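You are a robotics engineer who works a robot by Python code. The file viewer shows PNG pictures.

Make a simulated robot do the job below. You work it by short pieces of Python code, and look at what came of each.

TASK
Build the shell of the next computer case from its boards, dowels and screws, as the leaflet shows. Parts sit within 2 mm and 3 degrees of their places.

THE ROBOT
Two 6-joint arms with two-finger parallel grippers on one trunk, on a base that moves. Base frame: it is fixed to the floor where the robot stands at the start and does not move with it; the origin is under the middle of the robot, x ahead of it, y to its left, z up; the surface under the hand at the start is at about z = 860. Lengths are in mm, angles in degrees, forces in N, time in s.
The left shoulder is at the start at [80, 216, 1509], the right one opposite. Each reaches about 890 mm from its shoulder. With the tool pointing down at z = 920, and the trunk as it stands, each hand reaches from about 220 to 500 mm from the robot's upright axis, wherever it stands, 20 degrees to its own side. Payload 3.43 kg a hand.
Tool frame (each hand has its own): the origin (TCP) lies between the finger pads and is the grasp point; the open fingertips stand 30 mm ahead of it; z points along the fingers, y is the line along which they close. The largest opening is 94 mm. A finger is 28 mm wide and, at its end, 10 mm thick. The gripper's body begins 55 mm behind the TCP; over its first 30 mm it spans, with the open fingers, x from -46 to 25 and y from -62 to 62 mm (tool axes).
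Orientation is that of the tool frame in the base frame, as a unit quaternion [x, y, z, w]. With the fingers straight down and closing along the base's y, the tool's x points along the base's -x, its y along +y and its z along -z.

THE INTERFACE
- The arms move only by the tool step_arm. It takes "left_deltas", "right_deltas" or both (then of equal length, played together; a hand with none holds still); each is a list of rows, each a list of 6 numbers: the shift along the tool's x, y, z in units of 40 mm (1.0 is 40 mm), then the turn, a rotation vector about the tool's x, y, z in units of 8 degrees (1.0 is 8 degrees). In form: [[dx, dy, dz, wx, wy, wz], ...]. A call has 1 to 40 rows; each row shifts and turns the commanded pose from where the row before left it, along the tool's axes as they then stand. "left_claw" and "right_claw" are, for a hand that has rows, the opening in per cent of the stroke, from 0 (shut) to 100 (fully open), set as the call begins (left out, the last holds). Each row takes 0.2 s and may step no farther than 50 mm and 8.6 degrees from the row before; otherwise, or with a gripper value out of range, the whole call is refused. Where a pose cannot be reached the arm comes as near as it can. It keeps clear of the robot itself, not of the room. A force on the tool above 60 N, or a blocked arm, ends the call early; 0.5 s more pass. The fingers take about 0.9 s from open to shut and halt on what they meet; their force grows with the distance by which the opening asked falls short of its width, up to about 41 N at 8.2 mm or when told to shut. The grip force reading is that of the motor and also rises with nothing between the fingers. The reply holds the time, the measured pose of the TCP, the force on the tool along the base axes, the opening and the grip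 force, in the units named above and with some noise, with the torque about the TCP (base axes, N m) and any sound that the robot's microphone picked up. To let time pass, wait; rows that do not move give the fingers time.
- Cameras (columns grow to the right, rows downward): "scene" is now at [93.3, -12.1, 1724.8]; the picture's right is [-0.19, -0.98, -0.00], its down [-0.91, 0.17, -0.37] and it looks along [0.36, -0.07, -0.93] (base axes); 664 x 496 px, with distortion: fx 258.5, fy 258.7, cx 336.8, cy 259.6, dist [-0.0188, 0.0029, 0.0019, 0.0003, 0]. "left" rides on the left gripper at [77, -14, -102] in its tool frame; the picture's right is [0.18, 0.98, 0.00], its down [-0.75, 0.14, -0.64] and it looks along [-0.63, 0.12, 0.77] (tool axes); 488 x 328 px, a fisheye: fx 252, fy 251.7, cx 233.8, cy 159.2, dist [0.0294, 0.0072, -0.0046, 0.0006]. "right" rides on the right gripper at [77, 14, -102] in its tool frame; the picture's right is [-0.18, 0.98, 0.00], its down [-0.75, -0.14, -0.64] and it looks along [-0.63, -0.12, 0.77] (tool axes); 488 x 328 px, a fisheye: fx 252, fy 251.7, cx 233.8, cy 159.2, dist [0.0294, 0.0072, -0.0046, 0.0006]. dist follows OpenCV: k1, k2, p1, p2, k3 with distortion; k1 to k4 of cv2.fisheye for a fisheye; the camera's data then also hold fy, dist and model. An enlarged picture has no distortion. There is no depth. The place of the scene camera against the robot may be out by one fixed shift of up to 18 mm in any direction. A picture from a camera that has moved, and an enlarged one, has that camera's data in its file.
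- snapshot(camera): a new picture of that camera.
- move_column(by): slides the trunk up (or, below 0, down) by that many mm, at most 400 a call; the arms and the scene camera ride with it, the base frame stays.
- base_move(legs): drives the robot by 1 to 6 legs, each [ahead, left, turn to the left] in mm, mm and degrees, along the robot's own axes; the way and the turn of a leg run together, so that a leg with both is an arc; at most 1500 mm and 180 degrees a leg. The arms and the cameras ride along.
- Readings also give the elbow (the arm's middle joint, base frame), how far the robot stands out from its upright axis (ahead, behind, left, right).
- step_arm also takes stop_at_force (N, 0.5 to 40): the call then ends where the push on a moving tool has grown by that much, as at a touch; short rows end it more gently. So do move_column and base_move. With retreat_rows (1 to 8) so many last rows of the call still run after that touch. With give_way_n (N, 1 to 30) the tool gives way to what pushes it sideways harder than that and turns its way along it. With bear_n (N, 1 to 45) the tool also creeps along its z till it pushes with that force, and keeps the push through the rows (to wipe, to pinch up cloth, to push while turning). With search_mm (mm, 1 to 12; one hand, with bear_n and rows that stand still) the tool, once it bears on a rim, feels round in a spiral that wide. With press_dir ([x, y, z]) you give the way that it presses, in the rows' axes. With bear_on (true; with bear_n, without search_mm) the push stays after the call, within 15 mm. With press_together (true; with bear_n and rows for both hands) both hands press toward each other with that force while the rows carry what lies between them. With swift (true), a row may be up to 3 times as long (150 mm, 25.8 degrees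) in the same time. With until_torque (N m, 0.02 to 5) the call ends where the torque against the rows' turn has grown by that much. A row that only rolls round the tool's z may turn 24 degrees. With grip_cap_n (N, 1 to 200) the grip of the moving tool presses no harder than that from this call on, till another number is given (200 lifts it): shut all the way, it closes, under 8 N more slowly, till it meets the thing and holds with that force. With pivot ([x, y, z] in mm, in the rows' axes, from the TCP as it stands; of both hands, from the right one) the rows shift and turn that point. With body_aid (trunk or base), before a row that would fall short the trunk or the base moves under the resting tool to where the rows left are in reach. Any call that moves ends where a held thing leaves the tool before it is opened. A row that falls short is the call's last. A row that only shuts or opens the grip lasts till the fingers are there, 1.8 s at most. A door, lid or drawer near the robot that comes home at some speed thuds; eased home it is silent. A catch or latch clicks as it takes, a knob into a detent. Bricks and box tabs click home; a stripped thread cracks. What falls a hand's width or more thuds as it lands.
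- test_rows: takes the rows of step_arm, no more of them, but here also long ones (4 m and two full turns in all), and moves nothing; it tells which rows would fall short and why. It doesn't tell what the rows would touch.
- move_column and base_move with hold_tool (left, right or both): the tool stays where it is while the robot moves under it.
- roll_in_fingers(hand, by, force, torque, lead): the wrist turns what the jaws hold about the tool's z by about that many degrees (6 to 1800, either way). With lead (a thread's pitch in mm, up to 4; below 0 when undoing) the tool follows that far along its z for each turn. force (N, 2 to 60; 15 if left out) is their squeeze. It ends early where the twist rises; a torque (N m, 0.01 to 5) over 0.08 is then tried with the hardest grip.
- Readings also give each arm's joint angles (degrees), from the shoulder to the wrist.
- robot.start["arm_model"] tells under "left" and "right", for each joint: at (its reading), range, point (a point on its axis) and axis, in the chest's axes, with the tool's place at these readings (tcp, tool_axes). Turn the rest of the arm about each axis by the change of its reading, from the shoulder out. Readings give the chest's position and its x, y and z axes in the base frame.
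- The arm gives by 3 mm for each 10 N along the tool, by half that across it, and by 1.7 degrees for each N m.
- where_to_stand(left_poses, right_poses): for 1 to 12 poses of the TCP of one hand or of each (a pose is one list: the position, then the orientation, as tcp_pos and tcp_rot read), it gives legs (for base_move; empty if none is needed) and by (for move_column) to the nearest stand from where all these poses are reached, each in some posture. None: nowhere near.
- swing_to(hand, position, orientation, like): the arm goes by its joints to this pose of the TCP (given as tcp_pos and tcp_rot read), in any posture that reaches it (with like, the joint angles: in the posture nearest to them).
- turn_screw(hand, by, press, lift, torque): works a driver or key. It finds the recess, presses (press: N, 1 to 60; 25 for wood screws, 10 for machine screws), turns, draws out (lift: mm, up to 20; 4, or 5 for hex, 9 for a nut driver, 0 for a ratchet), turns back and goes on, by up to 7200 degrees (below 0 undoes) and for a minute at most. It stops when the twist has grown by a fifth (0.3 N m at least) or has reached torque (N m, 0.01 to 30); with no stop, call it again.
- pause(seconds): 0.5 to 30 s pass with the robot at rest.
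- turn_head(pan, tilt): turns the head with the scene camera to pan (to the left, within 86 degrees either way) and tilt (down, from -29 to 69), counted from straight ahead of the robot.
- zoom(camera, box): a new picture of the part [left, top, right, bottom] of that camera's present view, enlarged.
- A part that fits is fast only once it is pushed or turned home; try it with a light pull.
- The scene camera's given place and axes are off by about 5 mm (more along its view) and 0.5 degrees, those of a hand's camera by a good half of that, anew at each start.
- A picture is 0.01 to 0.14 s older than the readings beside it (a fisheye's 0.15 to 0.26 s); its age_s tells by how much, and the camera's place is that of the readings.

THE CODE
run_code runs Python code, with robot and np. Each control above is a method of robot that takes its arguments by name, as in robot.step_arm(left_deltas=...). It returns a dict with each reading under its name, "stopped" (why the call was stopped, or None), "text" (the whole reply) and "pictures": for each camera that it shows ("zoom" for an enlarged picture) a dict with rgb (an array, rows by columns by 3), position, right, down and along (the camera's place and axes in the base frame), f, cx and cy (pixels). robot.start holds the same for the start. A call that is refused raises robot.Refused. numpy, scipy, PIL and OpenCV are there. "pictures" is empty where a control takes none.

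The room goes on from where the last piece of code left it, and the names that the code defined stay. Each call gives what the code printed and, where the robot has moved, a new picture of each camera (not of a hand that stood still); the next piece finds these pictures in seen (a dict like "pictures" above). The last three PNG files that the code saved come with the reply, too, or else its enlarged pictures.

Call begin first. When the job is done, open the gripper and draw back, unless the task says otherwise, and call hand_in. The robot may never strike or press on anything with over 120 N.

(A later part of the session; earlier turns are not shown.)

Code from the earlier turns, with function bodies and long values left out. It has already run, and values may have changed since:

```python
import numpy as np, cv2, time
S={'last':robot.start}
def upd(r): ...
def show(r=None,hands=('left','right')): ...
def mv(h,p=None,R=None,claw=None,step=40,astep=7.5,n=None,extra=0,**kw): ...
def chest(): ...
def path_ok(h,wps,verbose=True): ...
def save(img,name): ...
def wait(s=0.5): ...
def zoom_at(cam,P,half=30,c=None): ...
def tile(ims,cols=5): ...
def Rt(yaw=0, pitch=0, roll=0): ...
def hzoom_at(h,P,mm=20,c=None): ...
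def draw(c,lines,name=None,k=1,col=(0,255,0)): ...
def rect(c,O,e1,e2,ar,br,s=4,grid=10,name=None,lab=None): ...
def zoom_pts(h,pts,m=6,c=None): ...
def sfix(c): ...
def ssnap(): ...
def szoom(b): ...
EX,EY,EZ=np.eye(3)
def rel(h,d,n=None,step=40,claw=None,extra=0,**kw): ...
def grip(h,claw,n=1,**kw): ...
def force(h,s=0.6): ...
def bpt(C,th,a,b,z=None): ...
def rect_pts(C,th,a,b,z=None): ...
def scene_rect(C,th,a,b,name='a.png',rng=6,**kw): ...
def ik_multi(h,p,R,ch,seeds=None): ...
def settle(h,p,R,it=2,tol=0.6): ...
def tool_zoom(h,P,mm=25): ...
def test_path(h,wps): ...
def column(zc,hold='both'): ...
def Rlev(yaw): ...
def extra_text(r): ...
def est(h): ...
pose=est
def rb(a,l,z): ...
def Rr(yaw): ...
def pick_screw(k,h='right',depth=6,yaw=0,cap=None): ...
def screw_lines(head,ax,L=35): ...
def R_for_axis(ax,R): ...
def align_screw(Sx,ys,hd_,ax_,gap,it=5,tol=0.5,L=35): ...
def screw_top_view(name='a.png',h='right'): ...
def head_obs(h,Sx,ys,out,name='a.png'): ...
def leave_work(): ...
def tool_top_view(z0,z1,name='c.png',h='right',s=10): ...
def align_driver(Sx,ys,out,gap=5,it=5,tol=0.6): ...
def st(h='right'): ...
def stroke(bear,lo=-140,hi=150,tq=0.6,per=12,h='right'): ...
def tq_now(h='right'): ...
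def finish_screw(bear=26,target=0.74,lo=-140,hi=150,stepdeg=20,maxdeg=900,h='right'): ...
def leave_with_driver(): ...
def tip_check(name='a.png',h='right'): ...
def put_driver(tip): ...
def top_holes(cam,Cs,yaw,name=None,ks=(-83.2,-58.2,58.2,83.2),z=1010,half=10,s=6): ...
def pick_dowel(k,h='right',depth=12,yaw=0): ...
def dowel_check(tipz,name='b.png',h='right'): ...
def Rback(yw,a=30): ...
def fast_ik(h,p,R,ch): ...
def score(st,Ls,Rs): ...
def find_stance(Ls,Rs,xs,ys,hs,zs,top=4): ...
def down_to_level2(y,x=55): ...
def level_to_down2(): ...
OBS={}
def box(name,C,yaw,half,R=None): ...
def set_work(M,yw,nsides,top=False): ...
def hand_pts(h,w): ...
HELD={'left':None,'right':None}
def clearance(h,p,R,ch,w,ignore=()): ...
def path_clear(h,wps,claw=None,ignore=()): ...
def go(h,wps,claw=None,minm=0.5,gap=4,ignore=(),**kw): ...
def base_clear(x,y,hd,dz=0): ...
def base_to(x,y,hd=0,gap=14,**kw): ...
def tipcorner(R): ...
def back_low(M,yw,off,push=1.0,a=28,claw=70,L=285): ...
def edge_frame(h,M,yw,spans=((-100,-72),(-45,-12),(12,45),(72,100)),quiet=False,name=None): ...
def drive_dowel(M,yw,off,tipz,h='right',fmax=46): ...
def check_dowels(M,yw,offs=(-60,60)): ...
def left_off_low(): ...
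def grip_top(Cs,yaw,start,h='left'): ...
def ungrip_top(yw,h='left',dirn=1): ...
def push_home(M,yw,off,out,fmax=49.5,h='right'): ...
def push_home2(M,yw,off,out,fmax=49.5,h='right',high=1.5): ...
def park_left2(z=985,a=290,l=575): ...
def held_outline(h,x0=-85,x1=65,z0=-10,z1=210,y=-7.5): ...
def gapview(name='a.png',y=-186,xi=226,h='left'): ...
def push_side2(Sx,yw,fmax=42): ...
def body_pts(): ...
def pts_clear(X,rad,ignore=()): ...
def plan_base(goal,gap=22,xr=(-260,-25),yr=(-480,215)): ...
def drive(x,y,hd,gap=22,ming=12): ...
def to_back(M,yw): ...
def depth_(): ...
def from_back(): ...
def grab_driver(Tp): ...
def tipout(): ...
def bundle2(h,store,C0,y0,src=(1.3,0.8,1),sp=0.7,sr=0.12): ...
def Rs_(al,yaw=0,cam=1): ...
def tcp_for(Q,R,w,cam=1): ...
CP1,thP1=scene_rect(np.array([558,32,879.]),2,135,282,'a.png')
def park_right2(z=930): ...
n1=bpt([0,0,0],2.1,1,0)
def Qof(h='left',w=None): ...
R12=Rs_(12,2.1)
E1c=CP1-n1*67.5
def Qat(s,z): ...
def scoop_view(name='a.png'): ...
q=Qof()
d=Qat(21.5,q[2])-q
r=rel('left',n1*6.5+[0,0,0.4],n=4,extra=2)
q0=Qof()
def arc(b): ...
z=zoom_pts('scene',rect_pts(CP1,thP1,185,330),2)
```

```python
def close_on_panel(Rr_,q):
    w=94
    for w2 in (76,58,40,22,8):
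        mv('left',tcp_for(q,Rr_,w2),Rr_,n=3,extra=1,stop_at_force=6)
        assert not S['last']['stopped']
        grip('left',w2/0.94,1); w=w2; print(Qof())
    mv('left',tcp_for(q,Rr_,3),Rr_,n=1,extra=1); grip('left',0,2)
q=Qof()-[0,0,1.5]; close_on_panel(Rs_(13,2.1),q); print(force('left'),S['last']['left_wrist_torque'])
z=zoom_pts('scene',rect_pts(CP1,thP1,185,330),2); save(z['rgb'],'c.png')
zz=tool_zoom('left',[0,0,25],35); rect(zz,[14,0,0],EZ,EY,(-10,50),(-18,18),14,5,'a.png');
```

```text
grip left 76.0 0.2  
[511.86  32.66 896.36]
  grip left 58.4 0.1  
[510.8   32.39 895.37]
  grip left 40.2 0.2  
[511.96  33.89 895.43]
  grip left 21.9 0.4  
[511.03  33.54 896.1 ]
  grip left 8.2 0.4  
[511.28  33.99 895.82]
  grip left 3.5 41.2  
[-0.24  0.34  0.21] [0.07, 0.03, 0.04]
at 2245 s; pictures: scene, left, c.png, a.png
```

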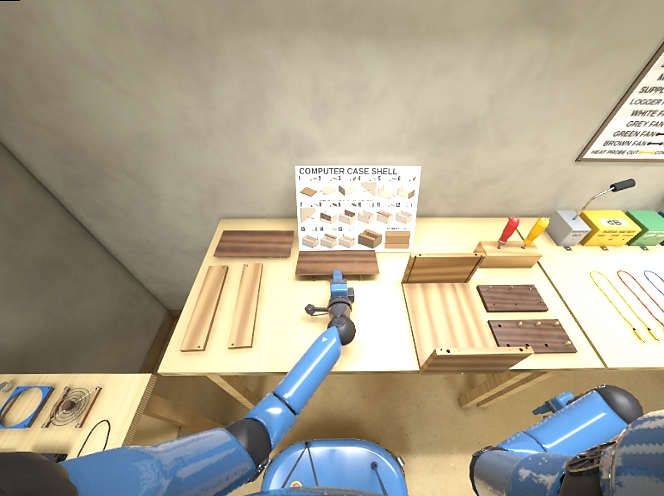

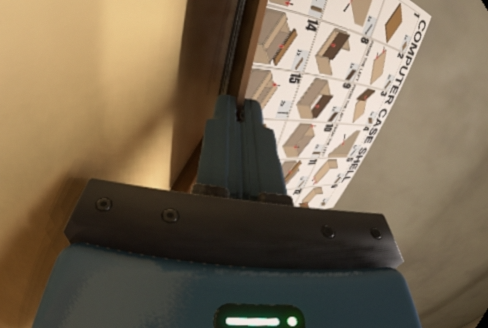

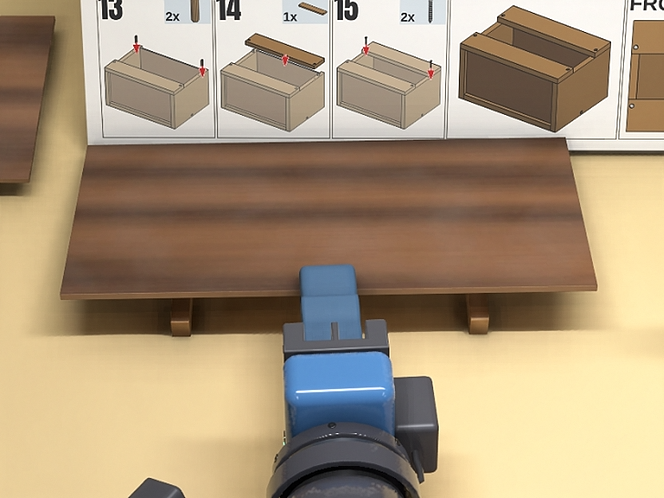

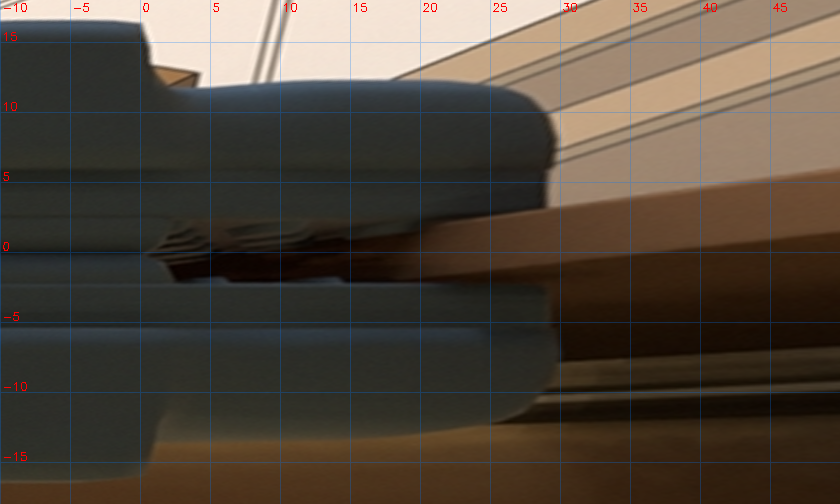

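```python
r=rel('left',[-14,0,12],n=5,stop_at_force=5); assert not r['stopped']
r=rel('left',[-25,0,30],n=4); print(force('left'),S['last']['left_wrist_torque'])
OBS.pop('P1'); box('bat1',[550,30,867.5],0,[55,100,7.5])
def panel_pts(z0): return np.array([[x,0,z] for x in np.linspace(-141,141,11) for z in np.linspace(z0,z0+135,6)])
HELD['left']=panel_pts(20)
go('left',[((420,31,1000),Rs_(30,2)),((410,31,1035),Rs_(55,0))],step=25,astep=5)
column(1503,'left')
go('left',[((400,31,1040),Rs_(90,0))],step=25,astep=5); wait(); show()
L=held_outline('left',-141,141,20,155,-2); z=zoom_pts('scene',L,8); draw(z,[L],'a.png',1.3);
```

```text
[ 0.47 -0.26 -1.57] [-0.02, 0.11, 0.01]
column [-130.9, 49.8, 1502.8] None 
t 2256.2 stopped: None
  left [400.6, 29.6, 1041.3] x [-0.003, 1.0, 0.001] z [-0.001, 0.001, -1.0] F [0.4, -0.7, -2.7] T [-0.01, -0.04, 0.0] w 3.5 g 40.5
  right [94.3, -540.9, 927.5] x [-0.344, 0.939, 0.002] z [-0.004, 0.001, -1.0] F [1.2, 0.9, 0.0] T [0.0, -0.02, 0.01] w 51.8 g 0.1
at 2256 s; pictures: scene, right, left, a.png
```

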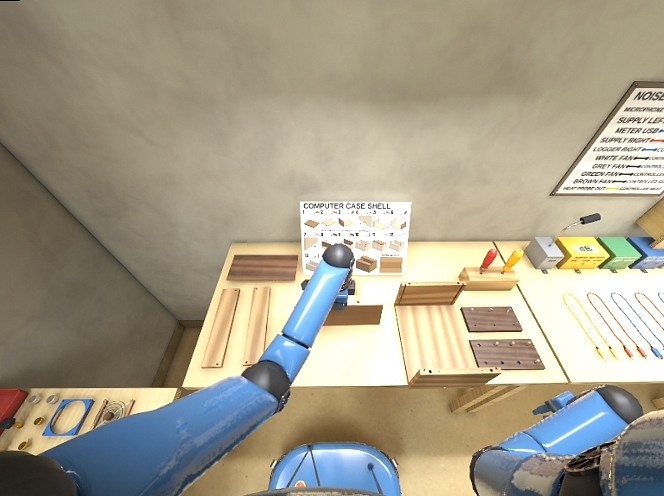

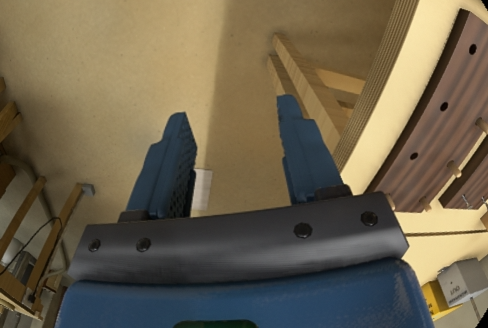

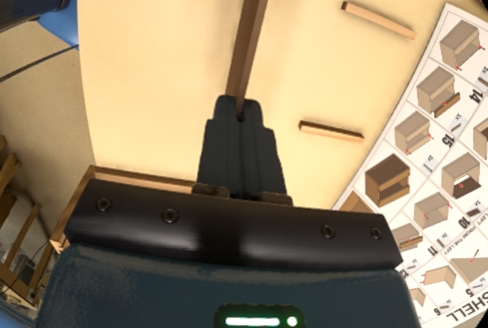

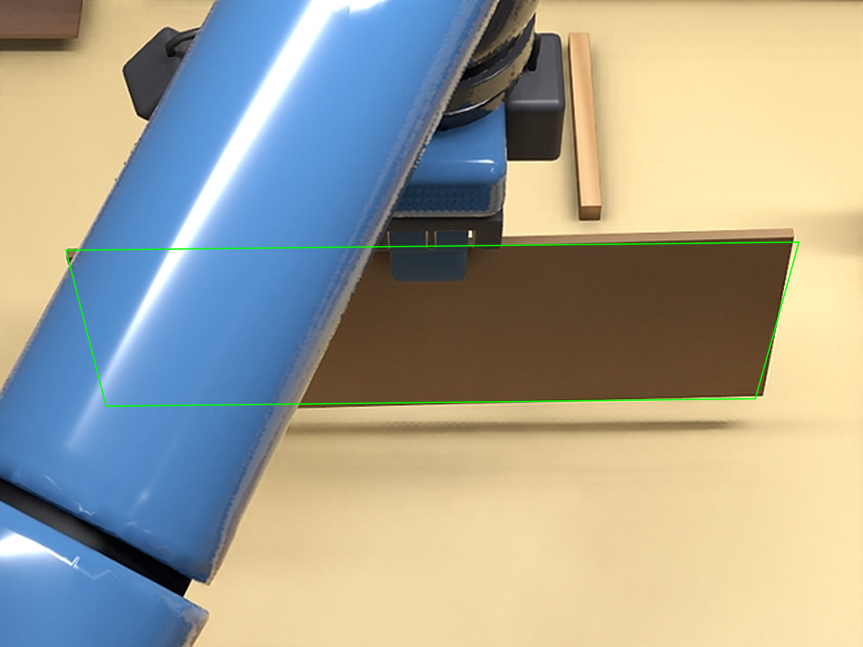

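```python
a=z['rgb'].astype(float); sub=a[190:300,310:590]; lo,hi=np.percentile(sub,1),np.percentile(sub,99)
save(np.clip((a-20)*2.2,0,255),'a.png')
z2=szoom([305,228,345,258]); z3=szoom([345,250,385,280]); save(tile([z2['rgb'],z3['rgb']],2),'b.png')
```

```text
at 2256 s; pictures: a.png, b.png
```

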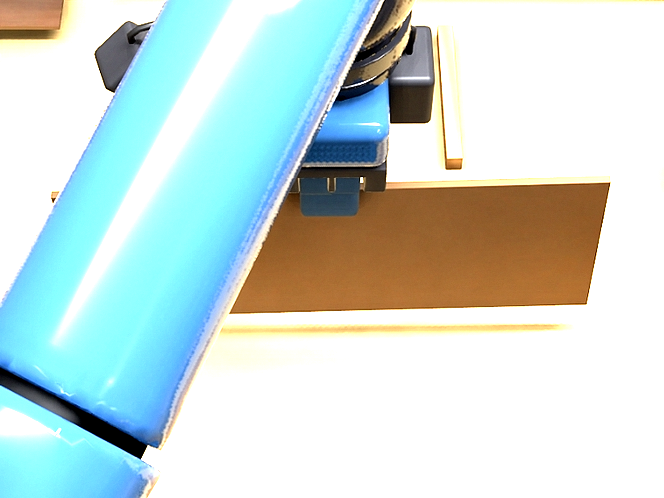

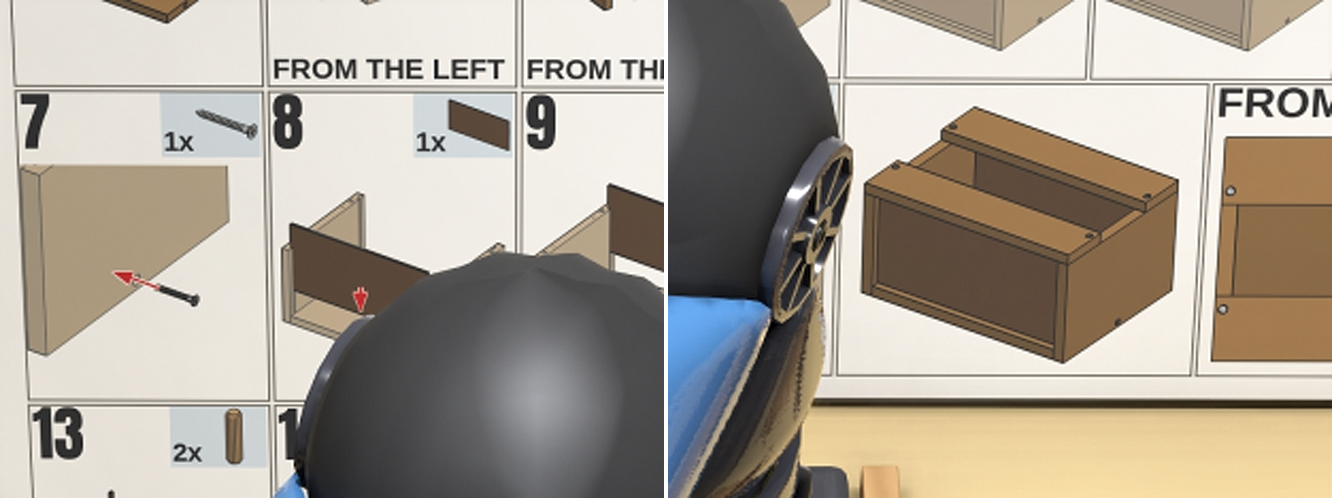

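```python
def regrip_panel(x,y,z0):
    R=Rs_(90,0); mv('left',(x,y,860+135+z0+9),R,n=3); wait()
    for i in range(12):
        r=rel('left',[0,0,-1.5],n=1,extra=3); F=r['left_mean force']; print(pose('left')[0],F,r['left_wrist_torque'])
        if F[2]>1.5: break
    grip('left',9,2); wait(); p,_=pose('left')
    r=mv('left',(p[0],p[1],995+5.5),R,n=6,stop_at_force=2); settle('left',(p[0],p[1],1000.5),R,2); grip('left',0,2); print(force('left'),S['last']['left_wrist_torque'],pose('left')[0])
regrip_panel(400,30,20)
zp=pose('left')[0][2]-995; rel('left',[0,0,25],n=3); wait()
L=held_outline('left',-141,141,zp,zp+135,-2); z=zoom_pts('scene',L,8); draw(z,[L],'a.png',1.3); print(zp)
```

```text
[ 400.52   30.78 1021.99] [-0.08, 0.38, -1.17] [-0.03, 0.01, 0.03]
[ 400.64   31.06 1021.  ] [0.02, 0.07, -1.15] [-0.01, 0.01, -0.01]
[ 399.81   30.59 1019.66] [-0.06, -0.41, 0.71] [0.21, 0.04, 0.05]
[ 399.78   30.05 1019.53] [-0.54, -1.06, 2.42] [0.35, 0.05, 0.04]
  grip left 8.5 0.1  
  grip left 3.1 40.8  
[0.33 0.25 0.14] [-0.01, 0.05, -0.05] [ 399.86   30.94 1000.31]
5.313871341857748
at 2268 s; pictures: scene, left, a.png
```

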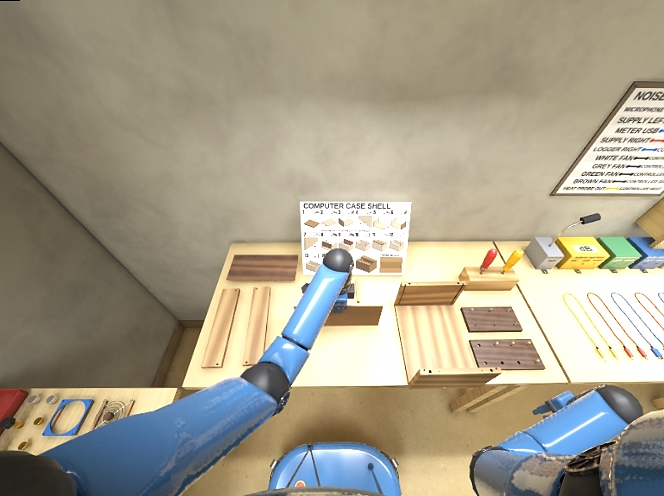

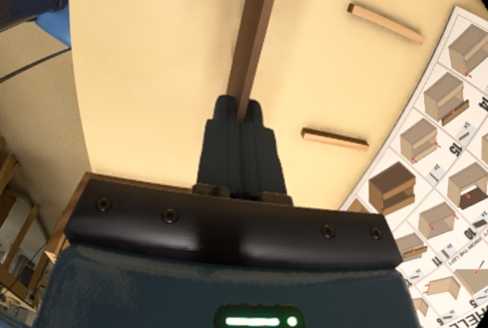

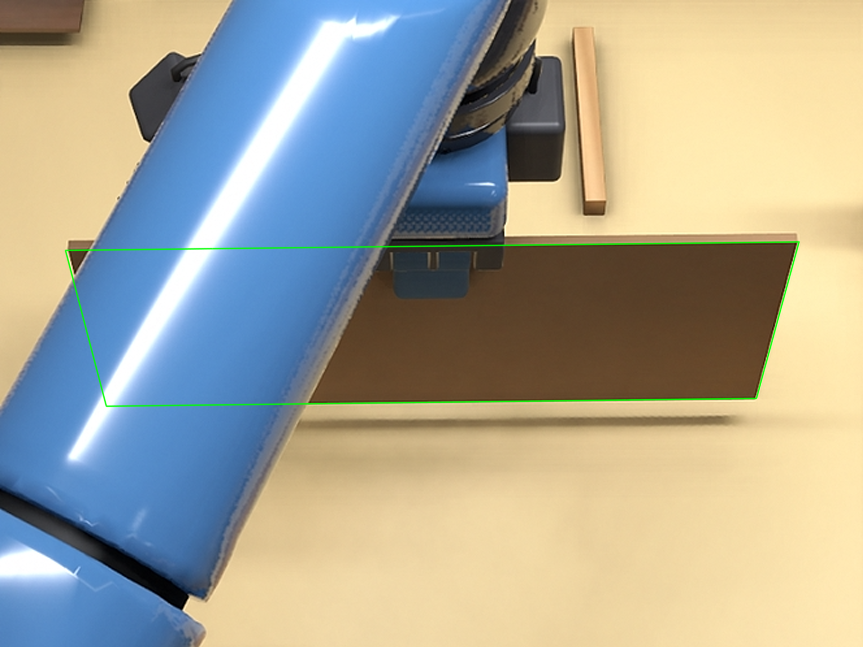

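```python
HELD['left']=panel_pts(zp)
_pb=plan_base
def plan_base(goal,gap=22,xr=(-470,-25),yr=(-480,215)): return _pb(goal,gap,xr,yr)
drive(-290,50,0)
go('left',[(rb(600,100,1040),Rt(-90)),(rb(690,190,1060),Rt(-90)),(rb(692,190,1168),Rt(-90)),(rb(692,190,1168),Rt(0))],step=30,astep=6)
drive(-346,-385,0); wait(); show(); print(S['last']['left_joint angles'])
Cs,ys_=top_holes('scene',(488.5,-293),90.3,'a.png',ks=(-83.2,-58.2,58.2)); Cn,yn=top_holes('scene',(203.5,-294),90.3,None)
```

```text
path [(-131.0, 50.0, 0.0), (-131.0, 50.0, 0.0), (-290, 50, 0)] 22
base [-292.    50.4    0.2] [-289.9, 51.8, 0.1]
path [(-289.0, 50.0, 0.0), (-289.0, 50.0, 0.0), (-346, -385, 0)] 15.2
base [-347.3 -388.1    0.5] [-354.1, -390.1, 0.4]
t 2283.7 stopped: None
  left [338.8, -193.9, 1167.8] x [-1.0, -0.01, -0.0] z [-0.0, 0.004, -1.0] F [0.1, 0.6, -1.9] T [0.01, 0.0, -0.02] w 3.1 g 40.8
  right [-118.7, -979.9, 926.9] x [-0.345, 0.938, 0.0] z [-0.003, -0.0, -1.0] F [-0.4, 0.0, 0.2] T [-0.02, 0.01, 0.02] w 51.8 g 0.2
[-2.5, 49.4, 0.0, 61.0, -0.3, -110.6, 2.6]
top [ 489.06 -292.67 1010.  ] 90.22 scale 0.9995 3
top [ 204.82 -293.56 1010.  ] 90.23 scale 1.0014 4
at 2284 s; pictures: scene, right, left, a.png
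```

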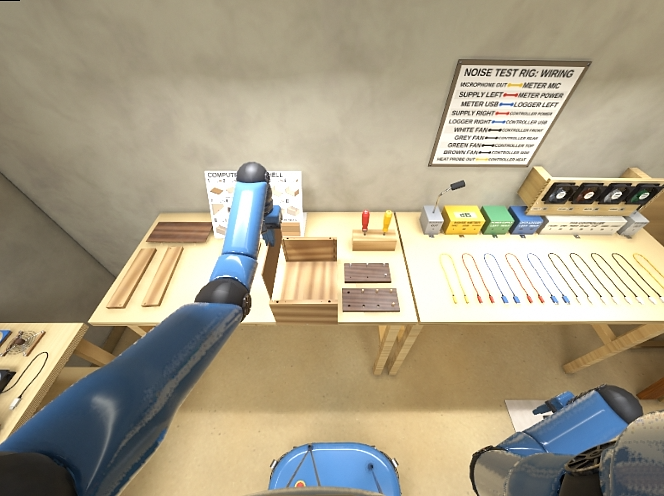

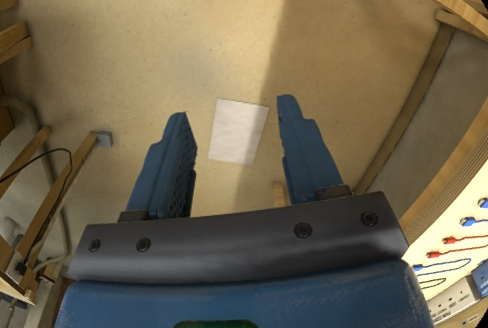

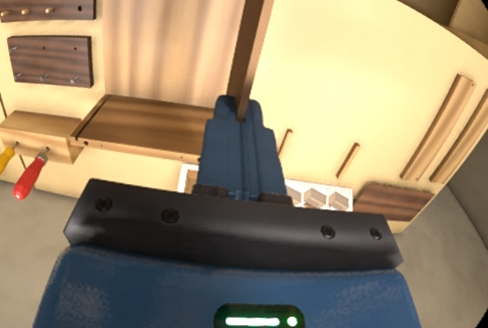

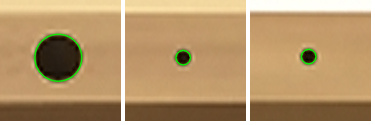

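```python
Ro=Rlev(22); ch=chest()
for p_ in [(-20,-400,1060),(105,-235,1060)]: print([(q.round().astype(int).tolist(),round(m)) for q,m in ik_multi('right',p_,Ro,ch)])
def swing(h,p,R,like=None):
    kw=dict(like=[float(x) for x in like]) if like is not None else {}
    r=upd(robot.swing_to(hand=h,position=[float(x) for x in p],orientation=[float(x) for x in R.as_quat()],**kw)); print('swing',r['stopped'],extra_text(r),r[h+'_joint angles']); return r
go('right',[(rb(300,-420,960),Rr(0)),(rb(380,-200,985),Rr(90))],claw=100)
print(S['last']['right_joint angles'])
wps=[((25,-470,985),Rt(175)),((40,-400,1010),Rt(200,-40)),((60,-330,1050),Ro),((105,-235,1060),Ro)]
print(path_ok('right',wps), test_path('right',wps), path_clear('right',wps))
```

```text
[([-66, -32, 0, 107, -104, -46, -70], 34), ([-66, -32, 0, 107, 76, 46, 110], 34)]
[([-58, 0, 0, 82, 79, 37, 103], 49), ([-58, 0, 0, 82, -101, -37, -77], 49)]
[-2.5, -7.9, 0.0, 113.9, 0.3, -106.1, -87.4]
  wp [  25. -470.  985.] q [ -24.25   -5.04    0.    110.95    0.02 -105.87 -150.29] worst 8.9
  wp [  40. -400. 1010.] q [ -40.61  -18.06    0.    118.33  -15.03  -62.99 -156.6 ] worst 8.9
  wp [  60. -330. 1050.] q [ -54.92  -16.22    0.     95.65 -105.61  -34.83  -71.21] worst 8.9
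  wp [ 105. -235. 1060.] q [ -57.75   -0.42    0.     82.54 -100.66  -36.94  -76.75] worst 8.9
8.869796654550527 every row is in reach (55.1, 'near', array([ 105., -235., 1060.]))
at 2289 s; pictures: scene, right
```

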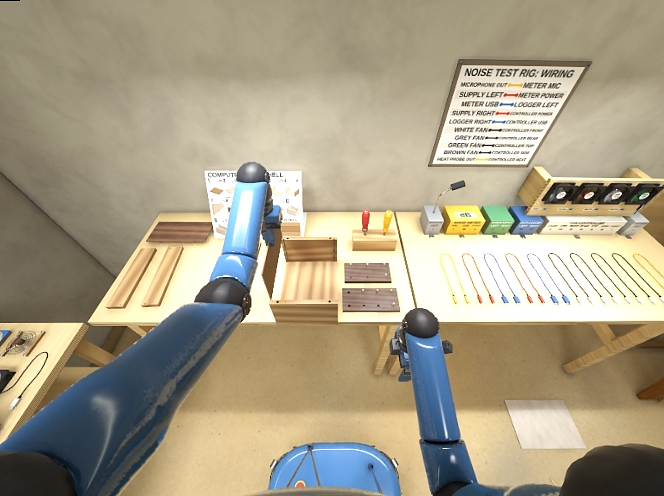

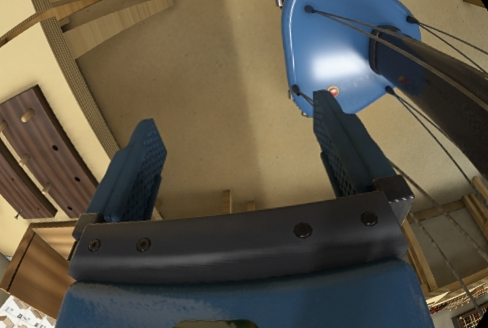

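```python
go('right',wps)
Cc=np.array([345.9,-293.85,0]); thc=0.2; HL=140.3
def cpt(a,b,z): return bpt(Cc,thc,a,b,z)
cA=np.array([HL,0,zp+135]); cB=np.array([-HL,0,zp+135]); bG=98.1
Rq=Rt(thc,2); mv('left',cpt(-138,bG,1016)-Rq.apply(cA),Rq,step=6); wait(); show()
def corner_views(bG,name='a.png',hand=True):
    p,R=pose('left'); ims=[]; cs=ssnap()
    for sg,cc in((-1,cA),(1,cB)):
        G=cpt(sg*138,bG,1010); z=sfix(zoom_at('scene',G,20,cs))
        gl=[cpt(sg*135,bG-2.4,1010),cpt(sg*141,bG-2.4,1010),cpt(sg*141,bG+2.4,1010),cpt(sg*135,bG+2.4,1010)]
        pl=p+R.apply([cc*[0.85,1,1]+[0,-2,0],cc+[0,-2,0],cc+[0,-2,-20]])
        im=draw(z,[gl,pl]); h_,w_=im.shape[:2]; ims.append(np.vstack([z['rgb'][h_//2-130:h_//2+110,w_//2-170:w_//2+170],im[h_//2-130:h_//2+110,w_//2-170:w_//2+170]]))
    if hand:
        G=cpt(-138,bG,1012); z=hzoom_at('right',G,18)
        gl=[cpt(-135,bG-2.4,1010),cpt(-141,bG-2.4,1010),cpt(-141,bG+2.4,1010),cpt(-135,bG+2.4,1010)]
        ims.append(draw(z,[gl,p+R.apply([cA*[0.85,1,1]+[0,-2,0],cA+[0,-2,0],cA+[0,2,0],cA+[0,2,-20]])]))
    save(tile(ims,3),name)
corner_views(bG)
```

```text
t 2297.8 stopped: None
  left [343.2, -194.8, 1159.6] x [-0.999, -0.004, -0.034] z [0.034, -0.004, -0.999] F [-0.4, 0.2, -1.7] T [0.02, 0.01, 0.01] w 3.1 g 40.9
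  right [105.4, -235.2, 1060.9] x [0.0, -0.001, 1.0] z [0.928, 0.374, 0.0] F [0.9, -0.1, -0.4] T [0.0, 0.03, -0.01] w 93.8 g 0.1
at 2298 s; pictures: scene, right, left, a.png
```

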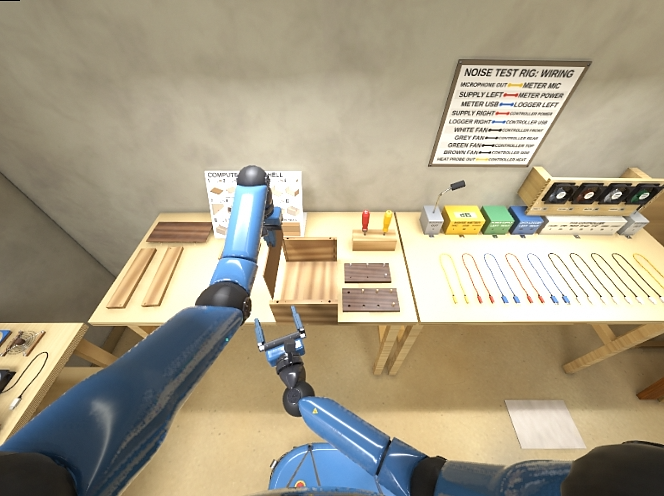

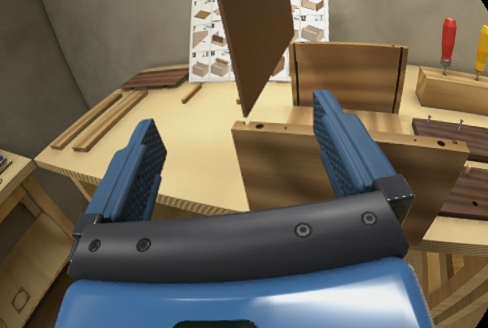

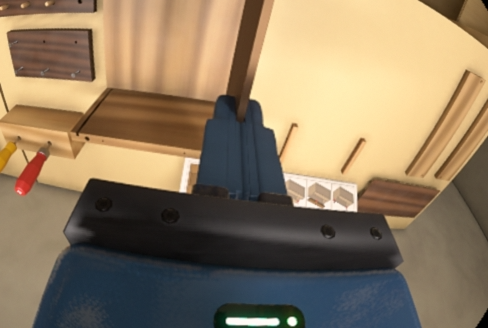

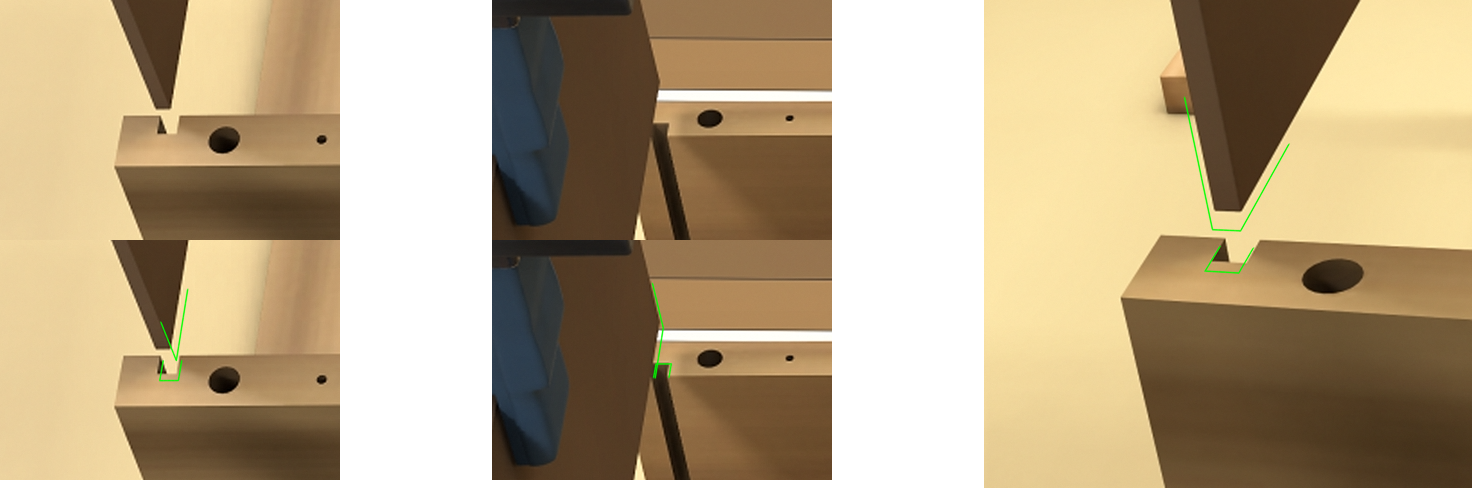

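```python
rel('left',[-1.8,-0.4,-4],n=2); wait(); print(pose('left')[0],S['last']['left_mean force'])
def closeup(bG,name='a.png',mm=11):
    z=hzoom_at('right',cpt(-137,bG,1012),mm); cs=ssnap(); ims=[z['rgb']]
    for sg in(-1,1):
        zs=sfix(zoom_at('scene',cpt(sg*138,bG,1011),20,cs))['rgb']; h_,w_=zs.shape[:2]; ims.append(cv2.resize(zs[h_//2-80:h_//2+80,w_//2-70:w_//2+70],None,fx=3,fy=3,interpolation=cv2.INTER_CUBIC))
    save(np.hstack([i[:480] for i in ims]),name)
closeup(bG)
```

```text
[ 341.93 -196.47 1157.84] [-0.21, 0.36, -1.59]
at 2299 s; pictures: scene, left, a.png
```

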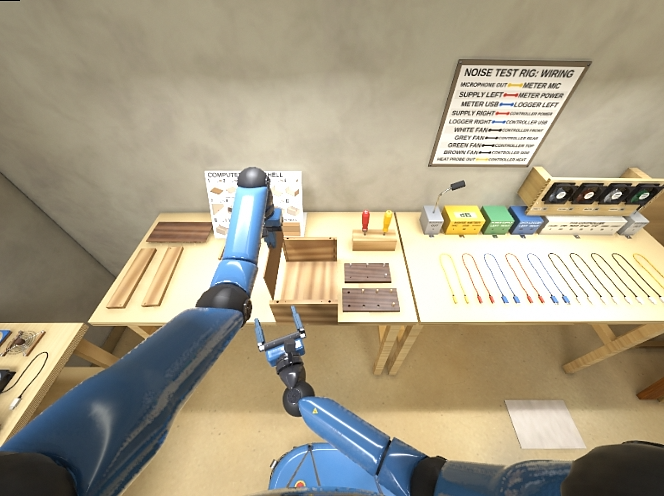

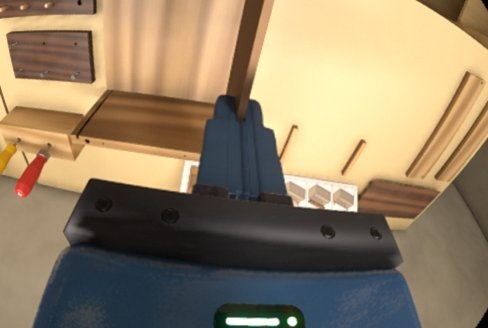

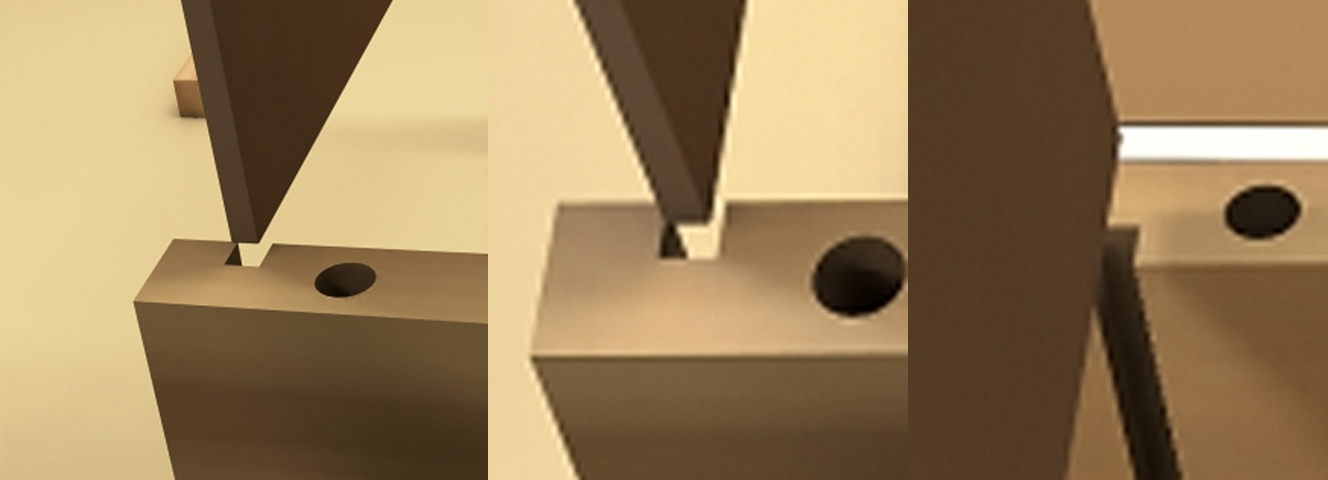

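```python
for i in range(5):
    r=rel('left',[0,0,-1.5],n=1,extra=3); F=r['left_mean force']; print(pose('left')[0],F,r['left_wrist_torque'])
    if F[2]>0.0: break
closeup(bG)
```

```text
[ 341.45 -195.74 1154.84] [0.16, 0.19, -1.5] [0.01, -0.03, -0.02]
[ 341.58 -195.97 1153.57] [0.12, -0.28, -1.48] [-0.01, 0.0, 0.0]
[ 341.89 -196.43 1151.78] [-0.03, 0.01, -1.05] [0.0, -0.02, -0.01]
[ 341.97 -195.99 1150.45] [-0.25, -0.2, -1.32] [0.0, 0.02, 0.01]
[ 340.93 -195.04 1148.75] [0.2, 0.08, -1.23] [-0.05, 0.05, 0.05]
at 2304 s; pictures: scene, right, left, a.png
```

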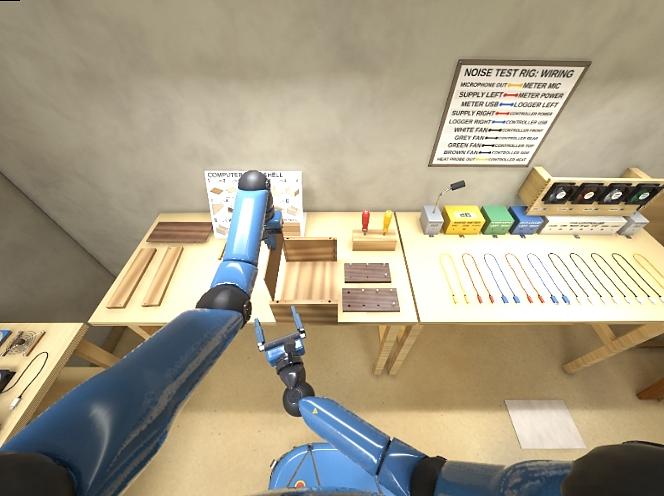

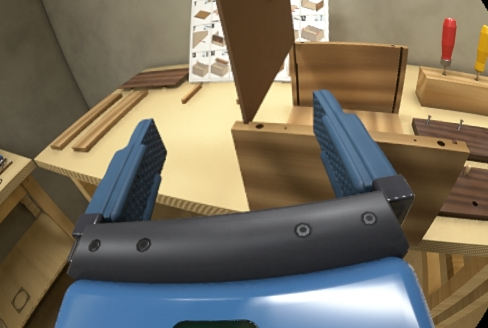

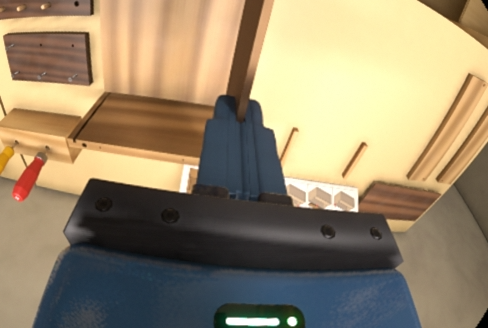

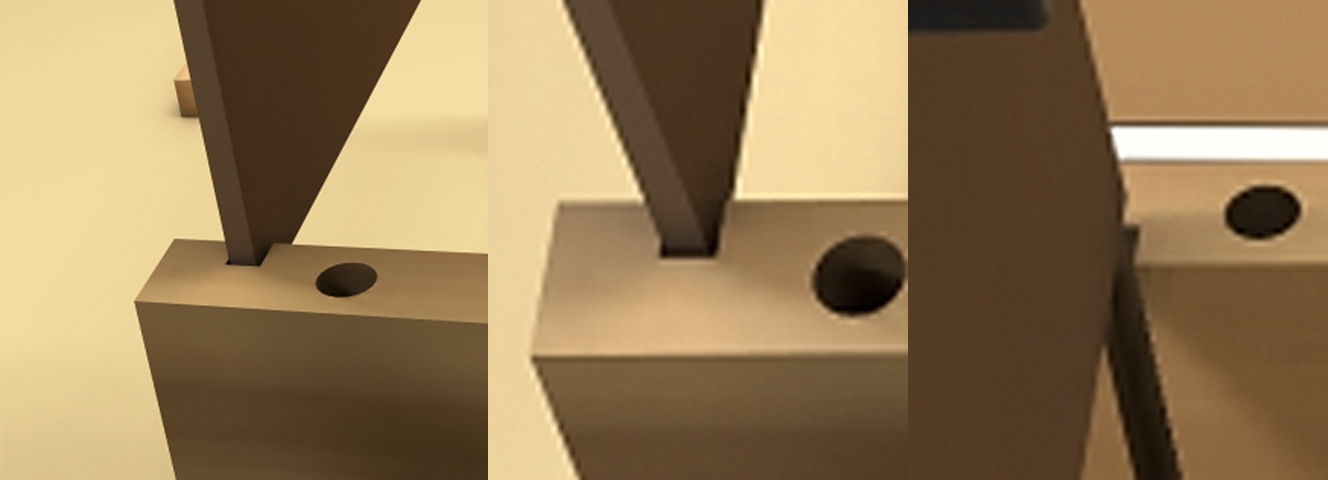

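```python
for i in range(4):
    r=rel('left',[-1.0,0,0],n=1,extra=3); F=r['left_mean force']; print(pose('left')[0],F,r['left_wrist_torque'])
    if F[0]>0.7: break
for i in range(5):
    r=rel('left',[0,0,-1.5],n=1,extra=3); F=r['left_mean force']; print(pose('left')[0],F,r['left_wrist_torque'])
    if F[2]>0.3: break
closeup(bG)
```

```text
[ 340.65 -195.26 1148.95] [-0.03, 0.31, -1.17] [-0.01, 0.03, -0.01]
[ 339.93 -195.2  1149.41] [0.31, -0.13, -1.17] [-0.06, 0.0, 0.04]
[ 338.93 -195.13 1148.15] [1.86, 0.06, -0.94] [-0.02, -0.24, 0.03]
[ 338.47 -194.97 1148.09] [1.89, -0.35, -0.79] [-0.04, -0.26, 0.03]
[ 338.58 -195.13 1147.16] [3.07, -0.15, 0.34] [-0.03, -0.26, 0.03]
at 2308 s; pictures: scene, right, a.png
```

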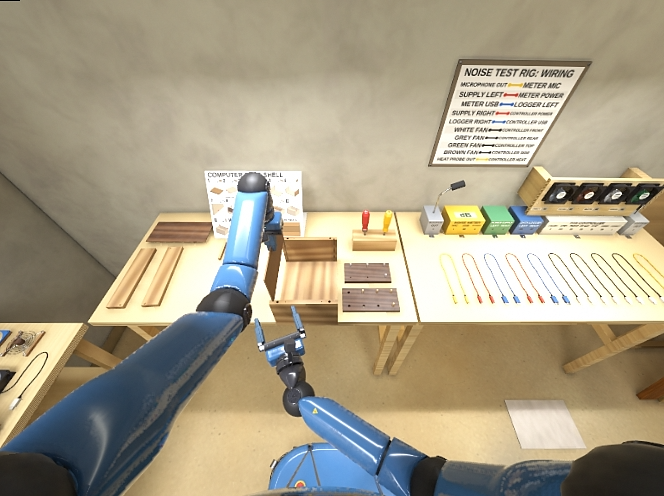

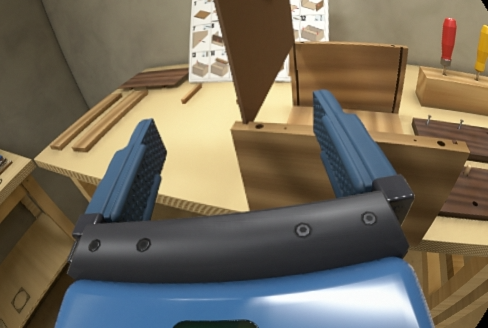

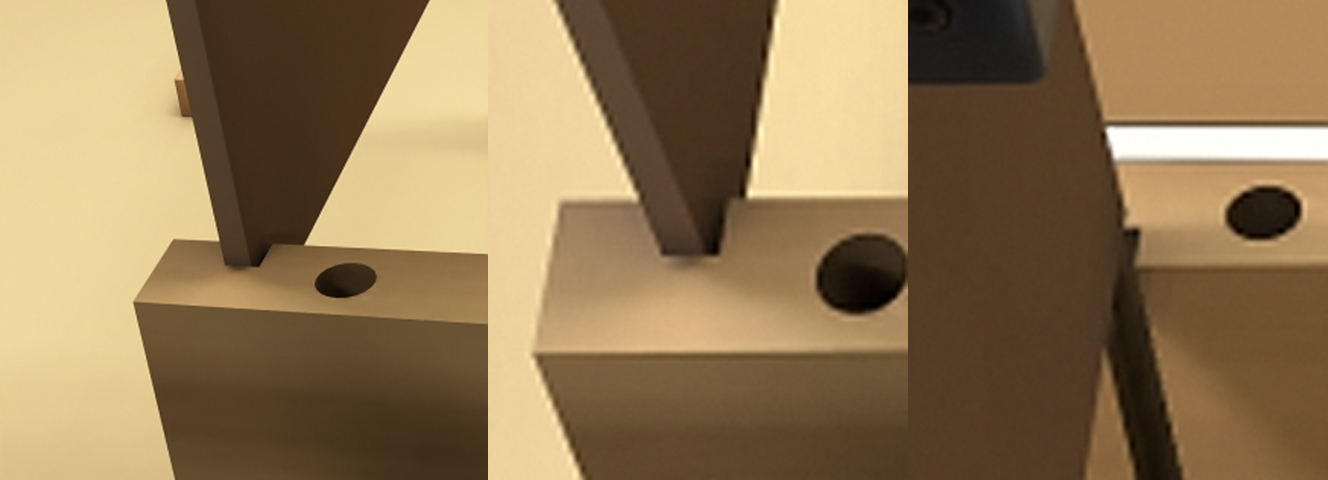

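```python
r=rel('left',[1.6,0,0],n=1,extra=3); print(pose('left')[0],r['left_mean force'],r['left_wrist_torque'])
for i in range(5):
    r=rel('left',[0,0,-1.3],n=1,extra=3); F=r['left_mean force']; print(pose('left')[0],F,r['left_wrist_torque'])
    if F[2]>0.5: break
closeup(bG)
```

```text
[ 339.19 -195.46 1146.  ] [1.01, -0.15, -1.54] [0.0, -0.12, 0.01]
[ 340.04 -196.28 1145.52] [-0.13, -0.56, -0.03] [-0.11, -0.16, 0.05]
[ 339.32 -195.77 1145.12] [-0.01, 0.02, 1.17] [-0.05, -0.33, 0.05]
at 2311 s; pictures: scene, right, a.png
```

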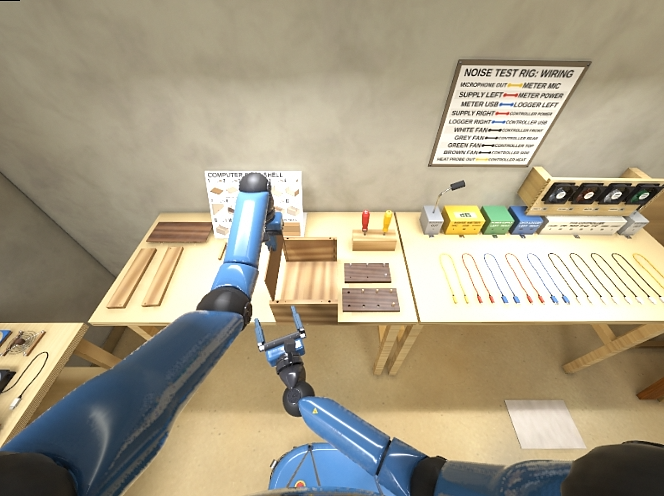

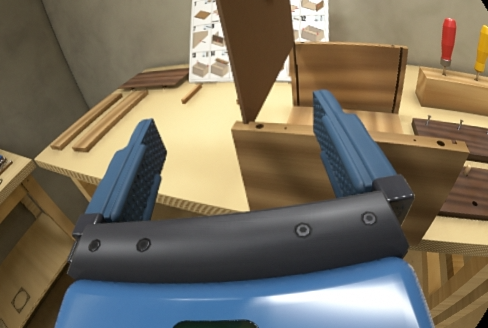

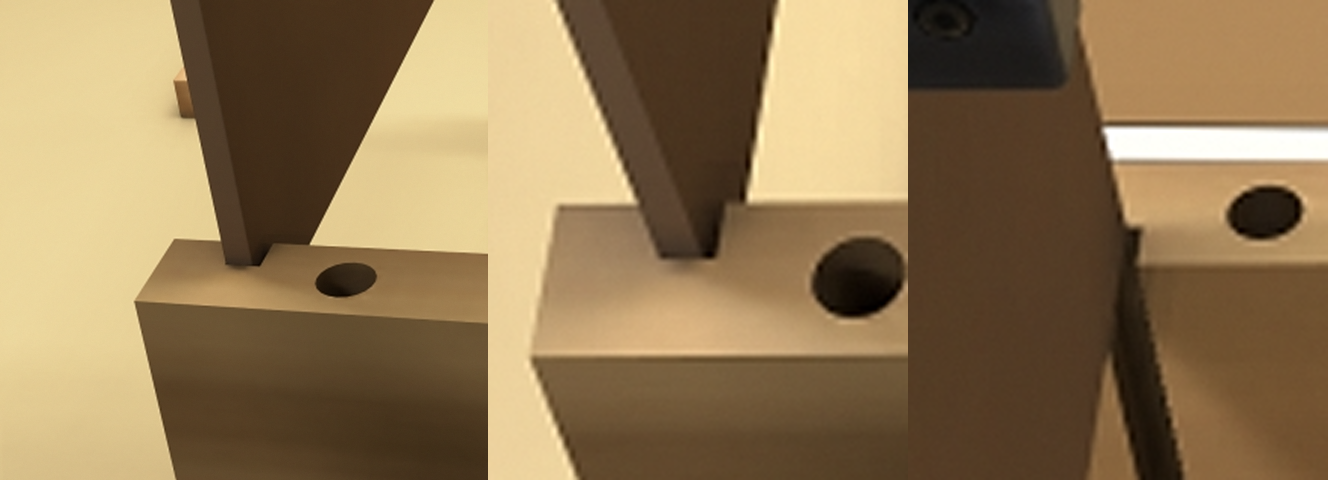

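```python
def turn_about(h,P,rv,d=(0,0,0),n=1,extra=3,**kw):
    """rv: rotation vector in degrees, base axes; about the base point P; relative to the commanded pose"""
    p,R=pose(h); piv=R.inv().apply(np.array(P)-p); row=[float(x) for x in R.inv().apply(np.array(d,float))/n/40]+[float(x) for x in R.inv().apply(np.array(rv,float))/n/8]
    r=upd(robot.step_arm(**{h+'_deltas':[row]*n+[[0]*6]*extra},pivot=[float(x) for x in piv],**kw)); return r
def rep(r,h='left'): print(pose(h)[0],r.get(h+'_mean force',r[h+'_wrist_force']),r[h+'_wrist_torque'],r['stopped'] or '')
r=rel('left',[0,0,1.2],n=1,extra=3); rep(r)
PA=cpt(-140,bG,1005)
for i in range(3):
    r=turn_about('left',PA,[0,0,-0.15]); rep(r)
    if r['left_mean force'][2]<-0.9: break
closeup(bG)
```

```text
[ 339.51 -195.87 1145.34] [-1.17, -0.1, 1.12] [-0.03, -0.28, 0.02] 
[ 339.62 -195.68 1145.26] [-0.93, -0.55, 0.56] [-0.01, -0.22, 0.18] 
[ 339.81 -195.79 1145.56] [-1.16, -0.4, 1.04] [0.0, -0.23, 0.23] 
[ 339.85 -195.79 1145.56] [-0.93, -0.11, 0.96] [-0.04, -0.26, 0.21]
at 2314 s; pictures: scene, a.png
```

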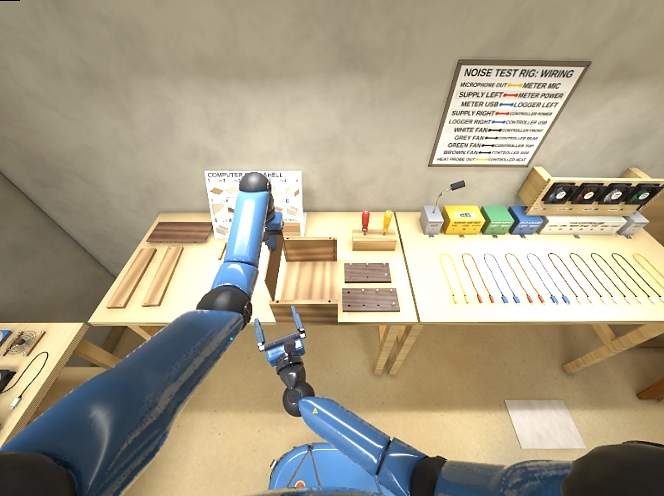

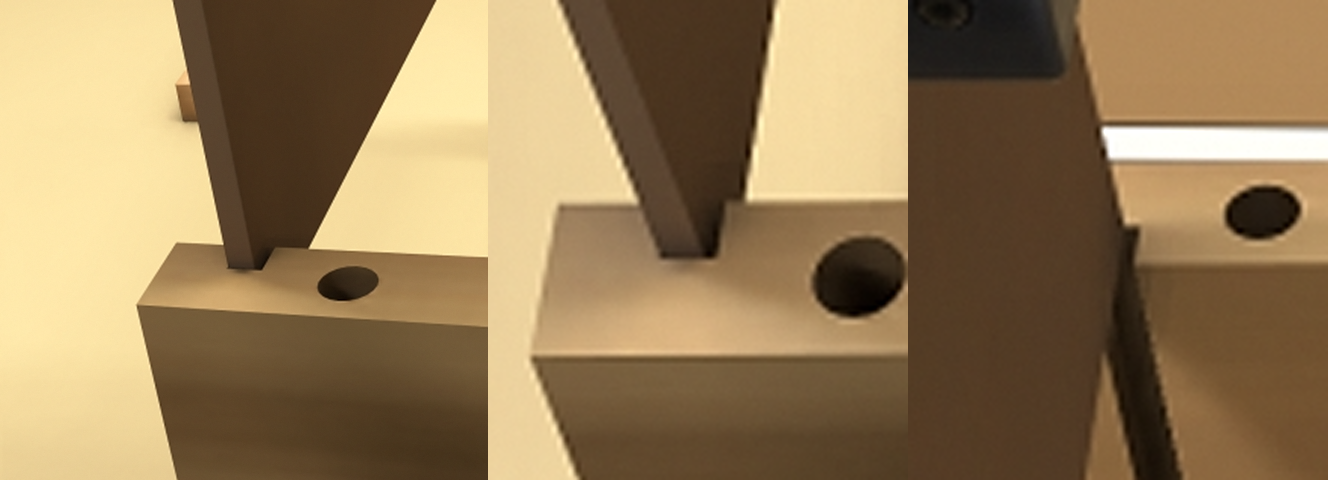

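```python
for i in range(3):
    r=rel('left',[0,0,1.0],n=1,extra=3); rep(r)
    if r['left_mean force'][2]<-0.6: break
closeup(bG)
```

```text
[ 339.73 -197.   1145.22] [1.14, 0.25, -0.71] [0.01, -0.24, 0.05]
at 2315 s; pictures: scene, right, a.png
```

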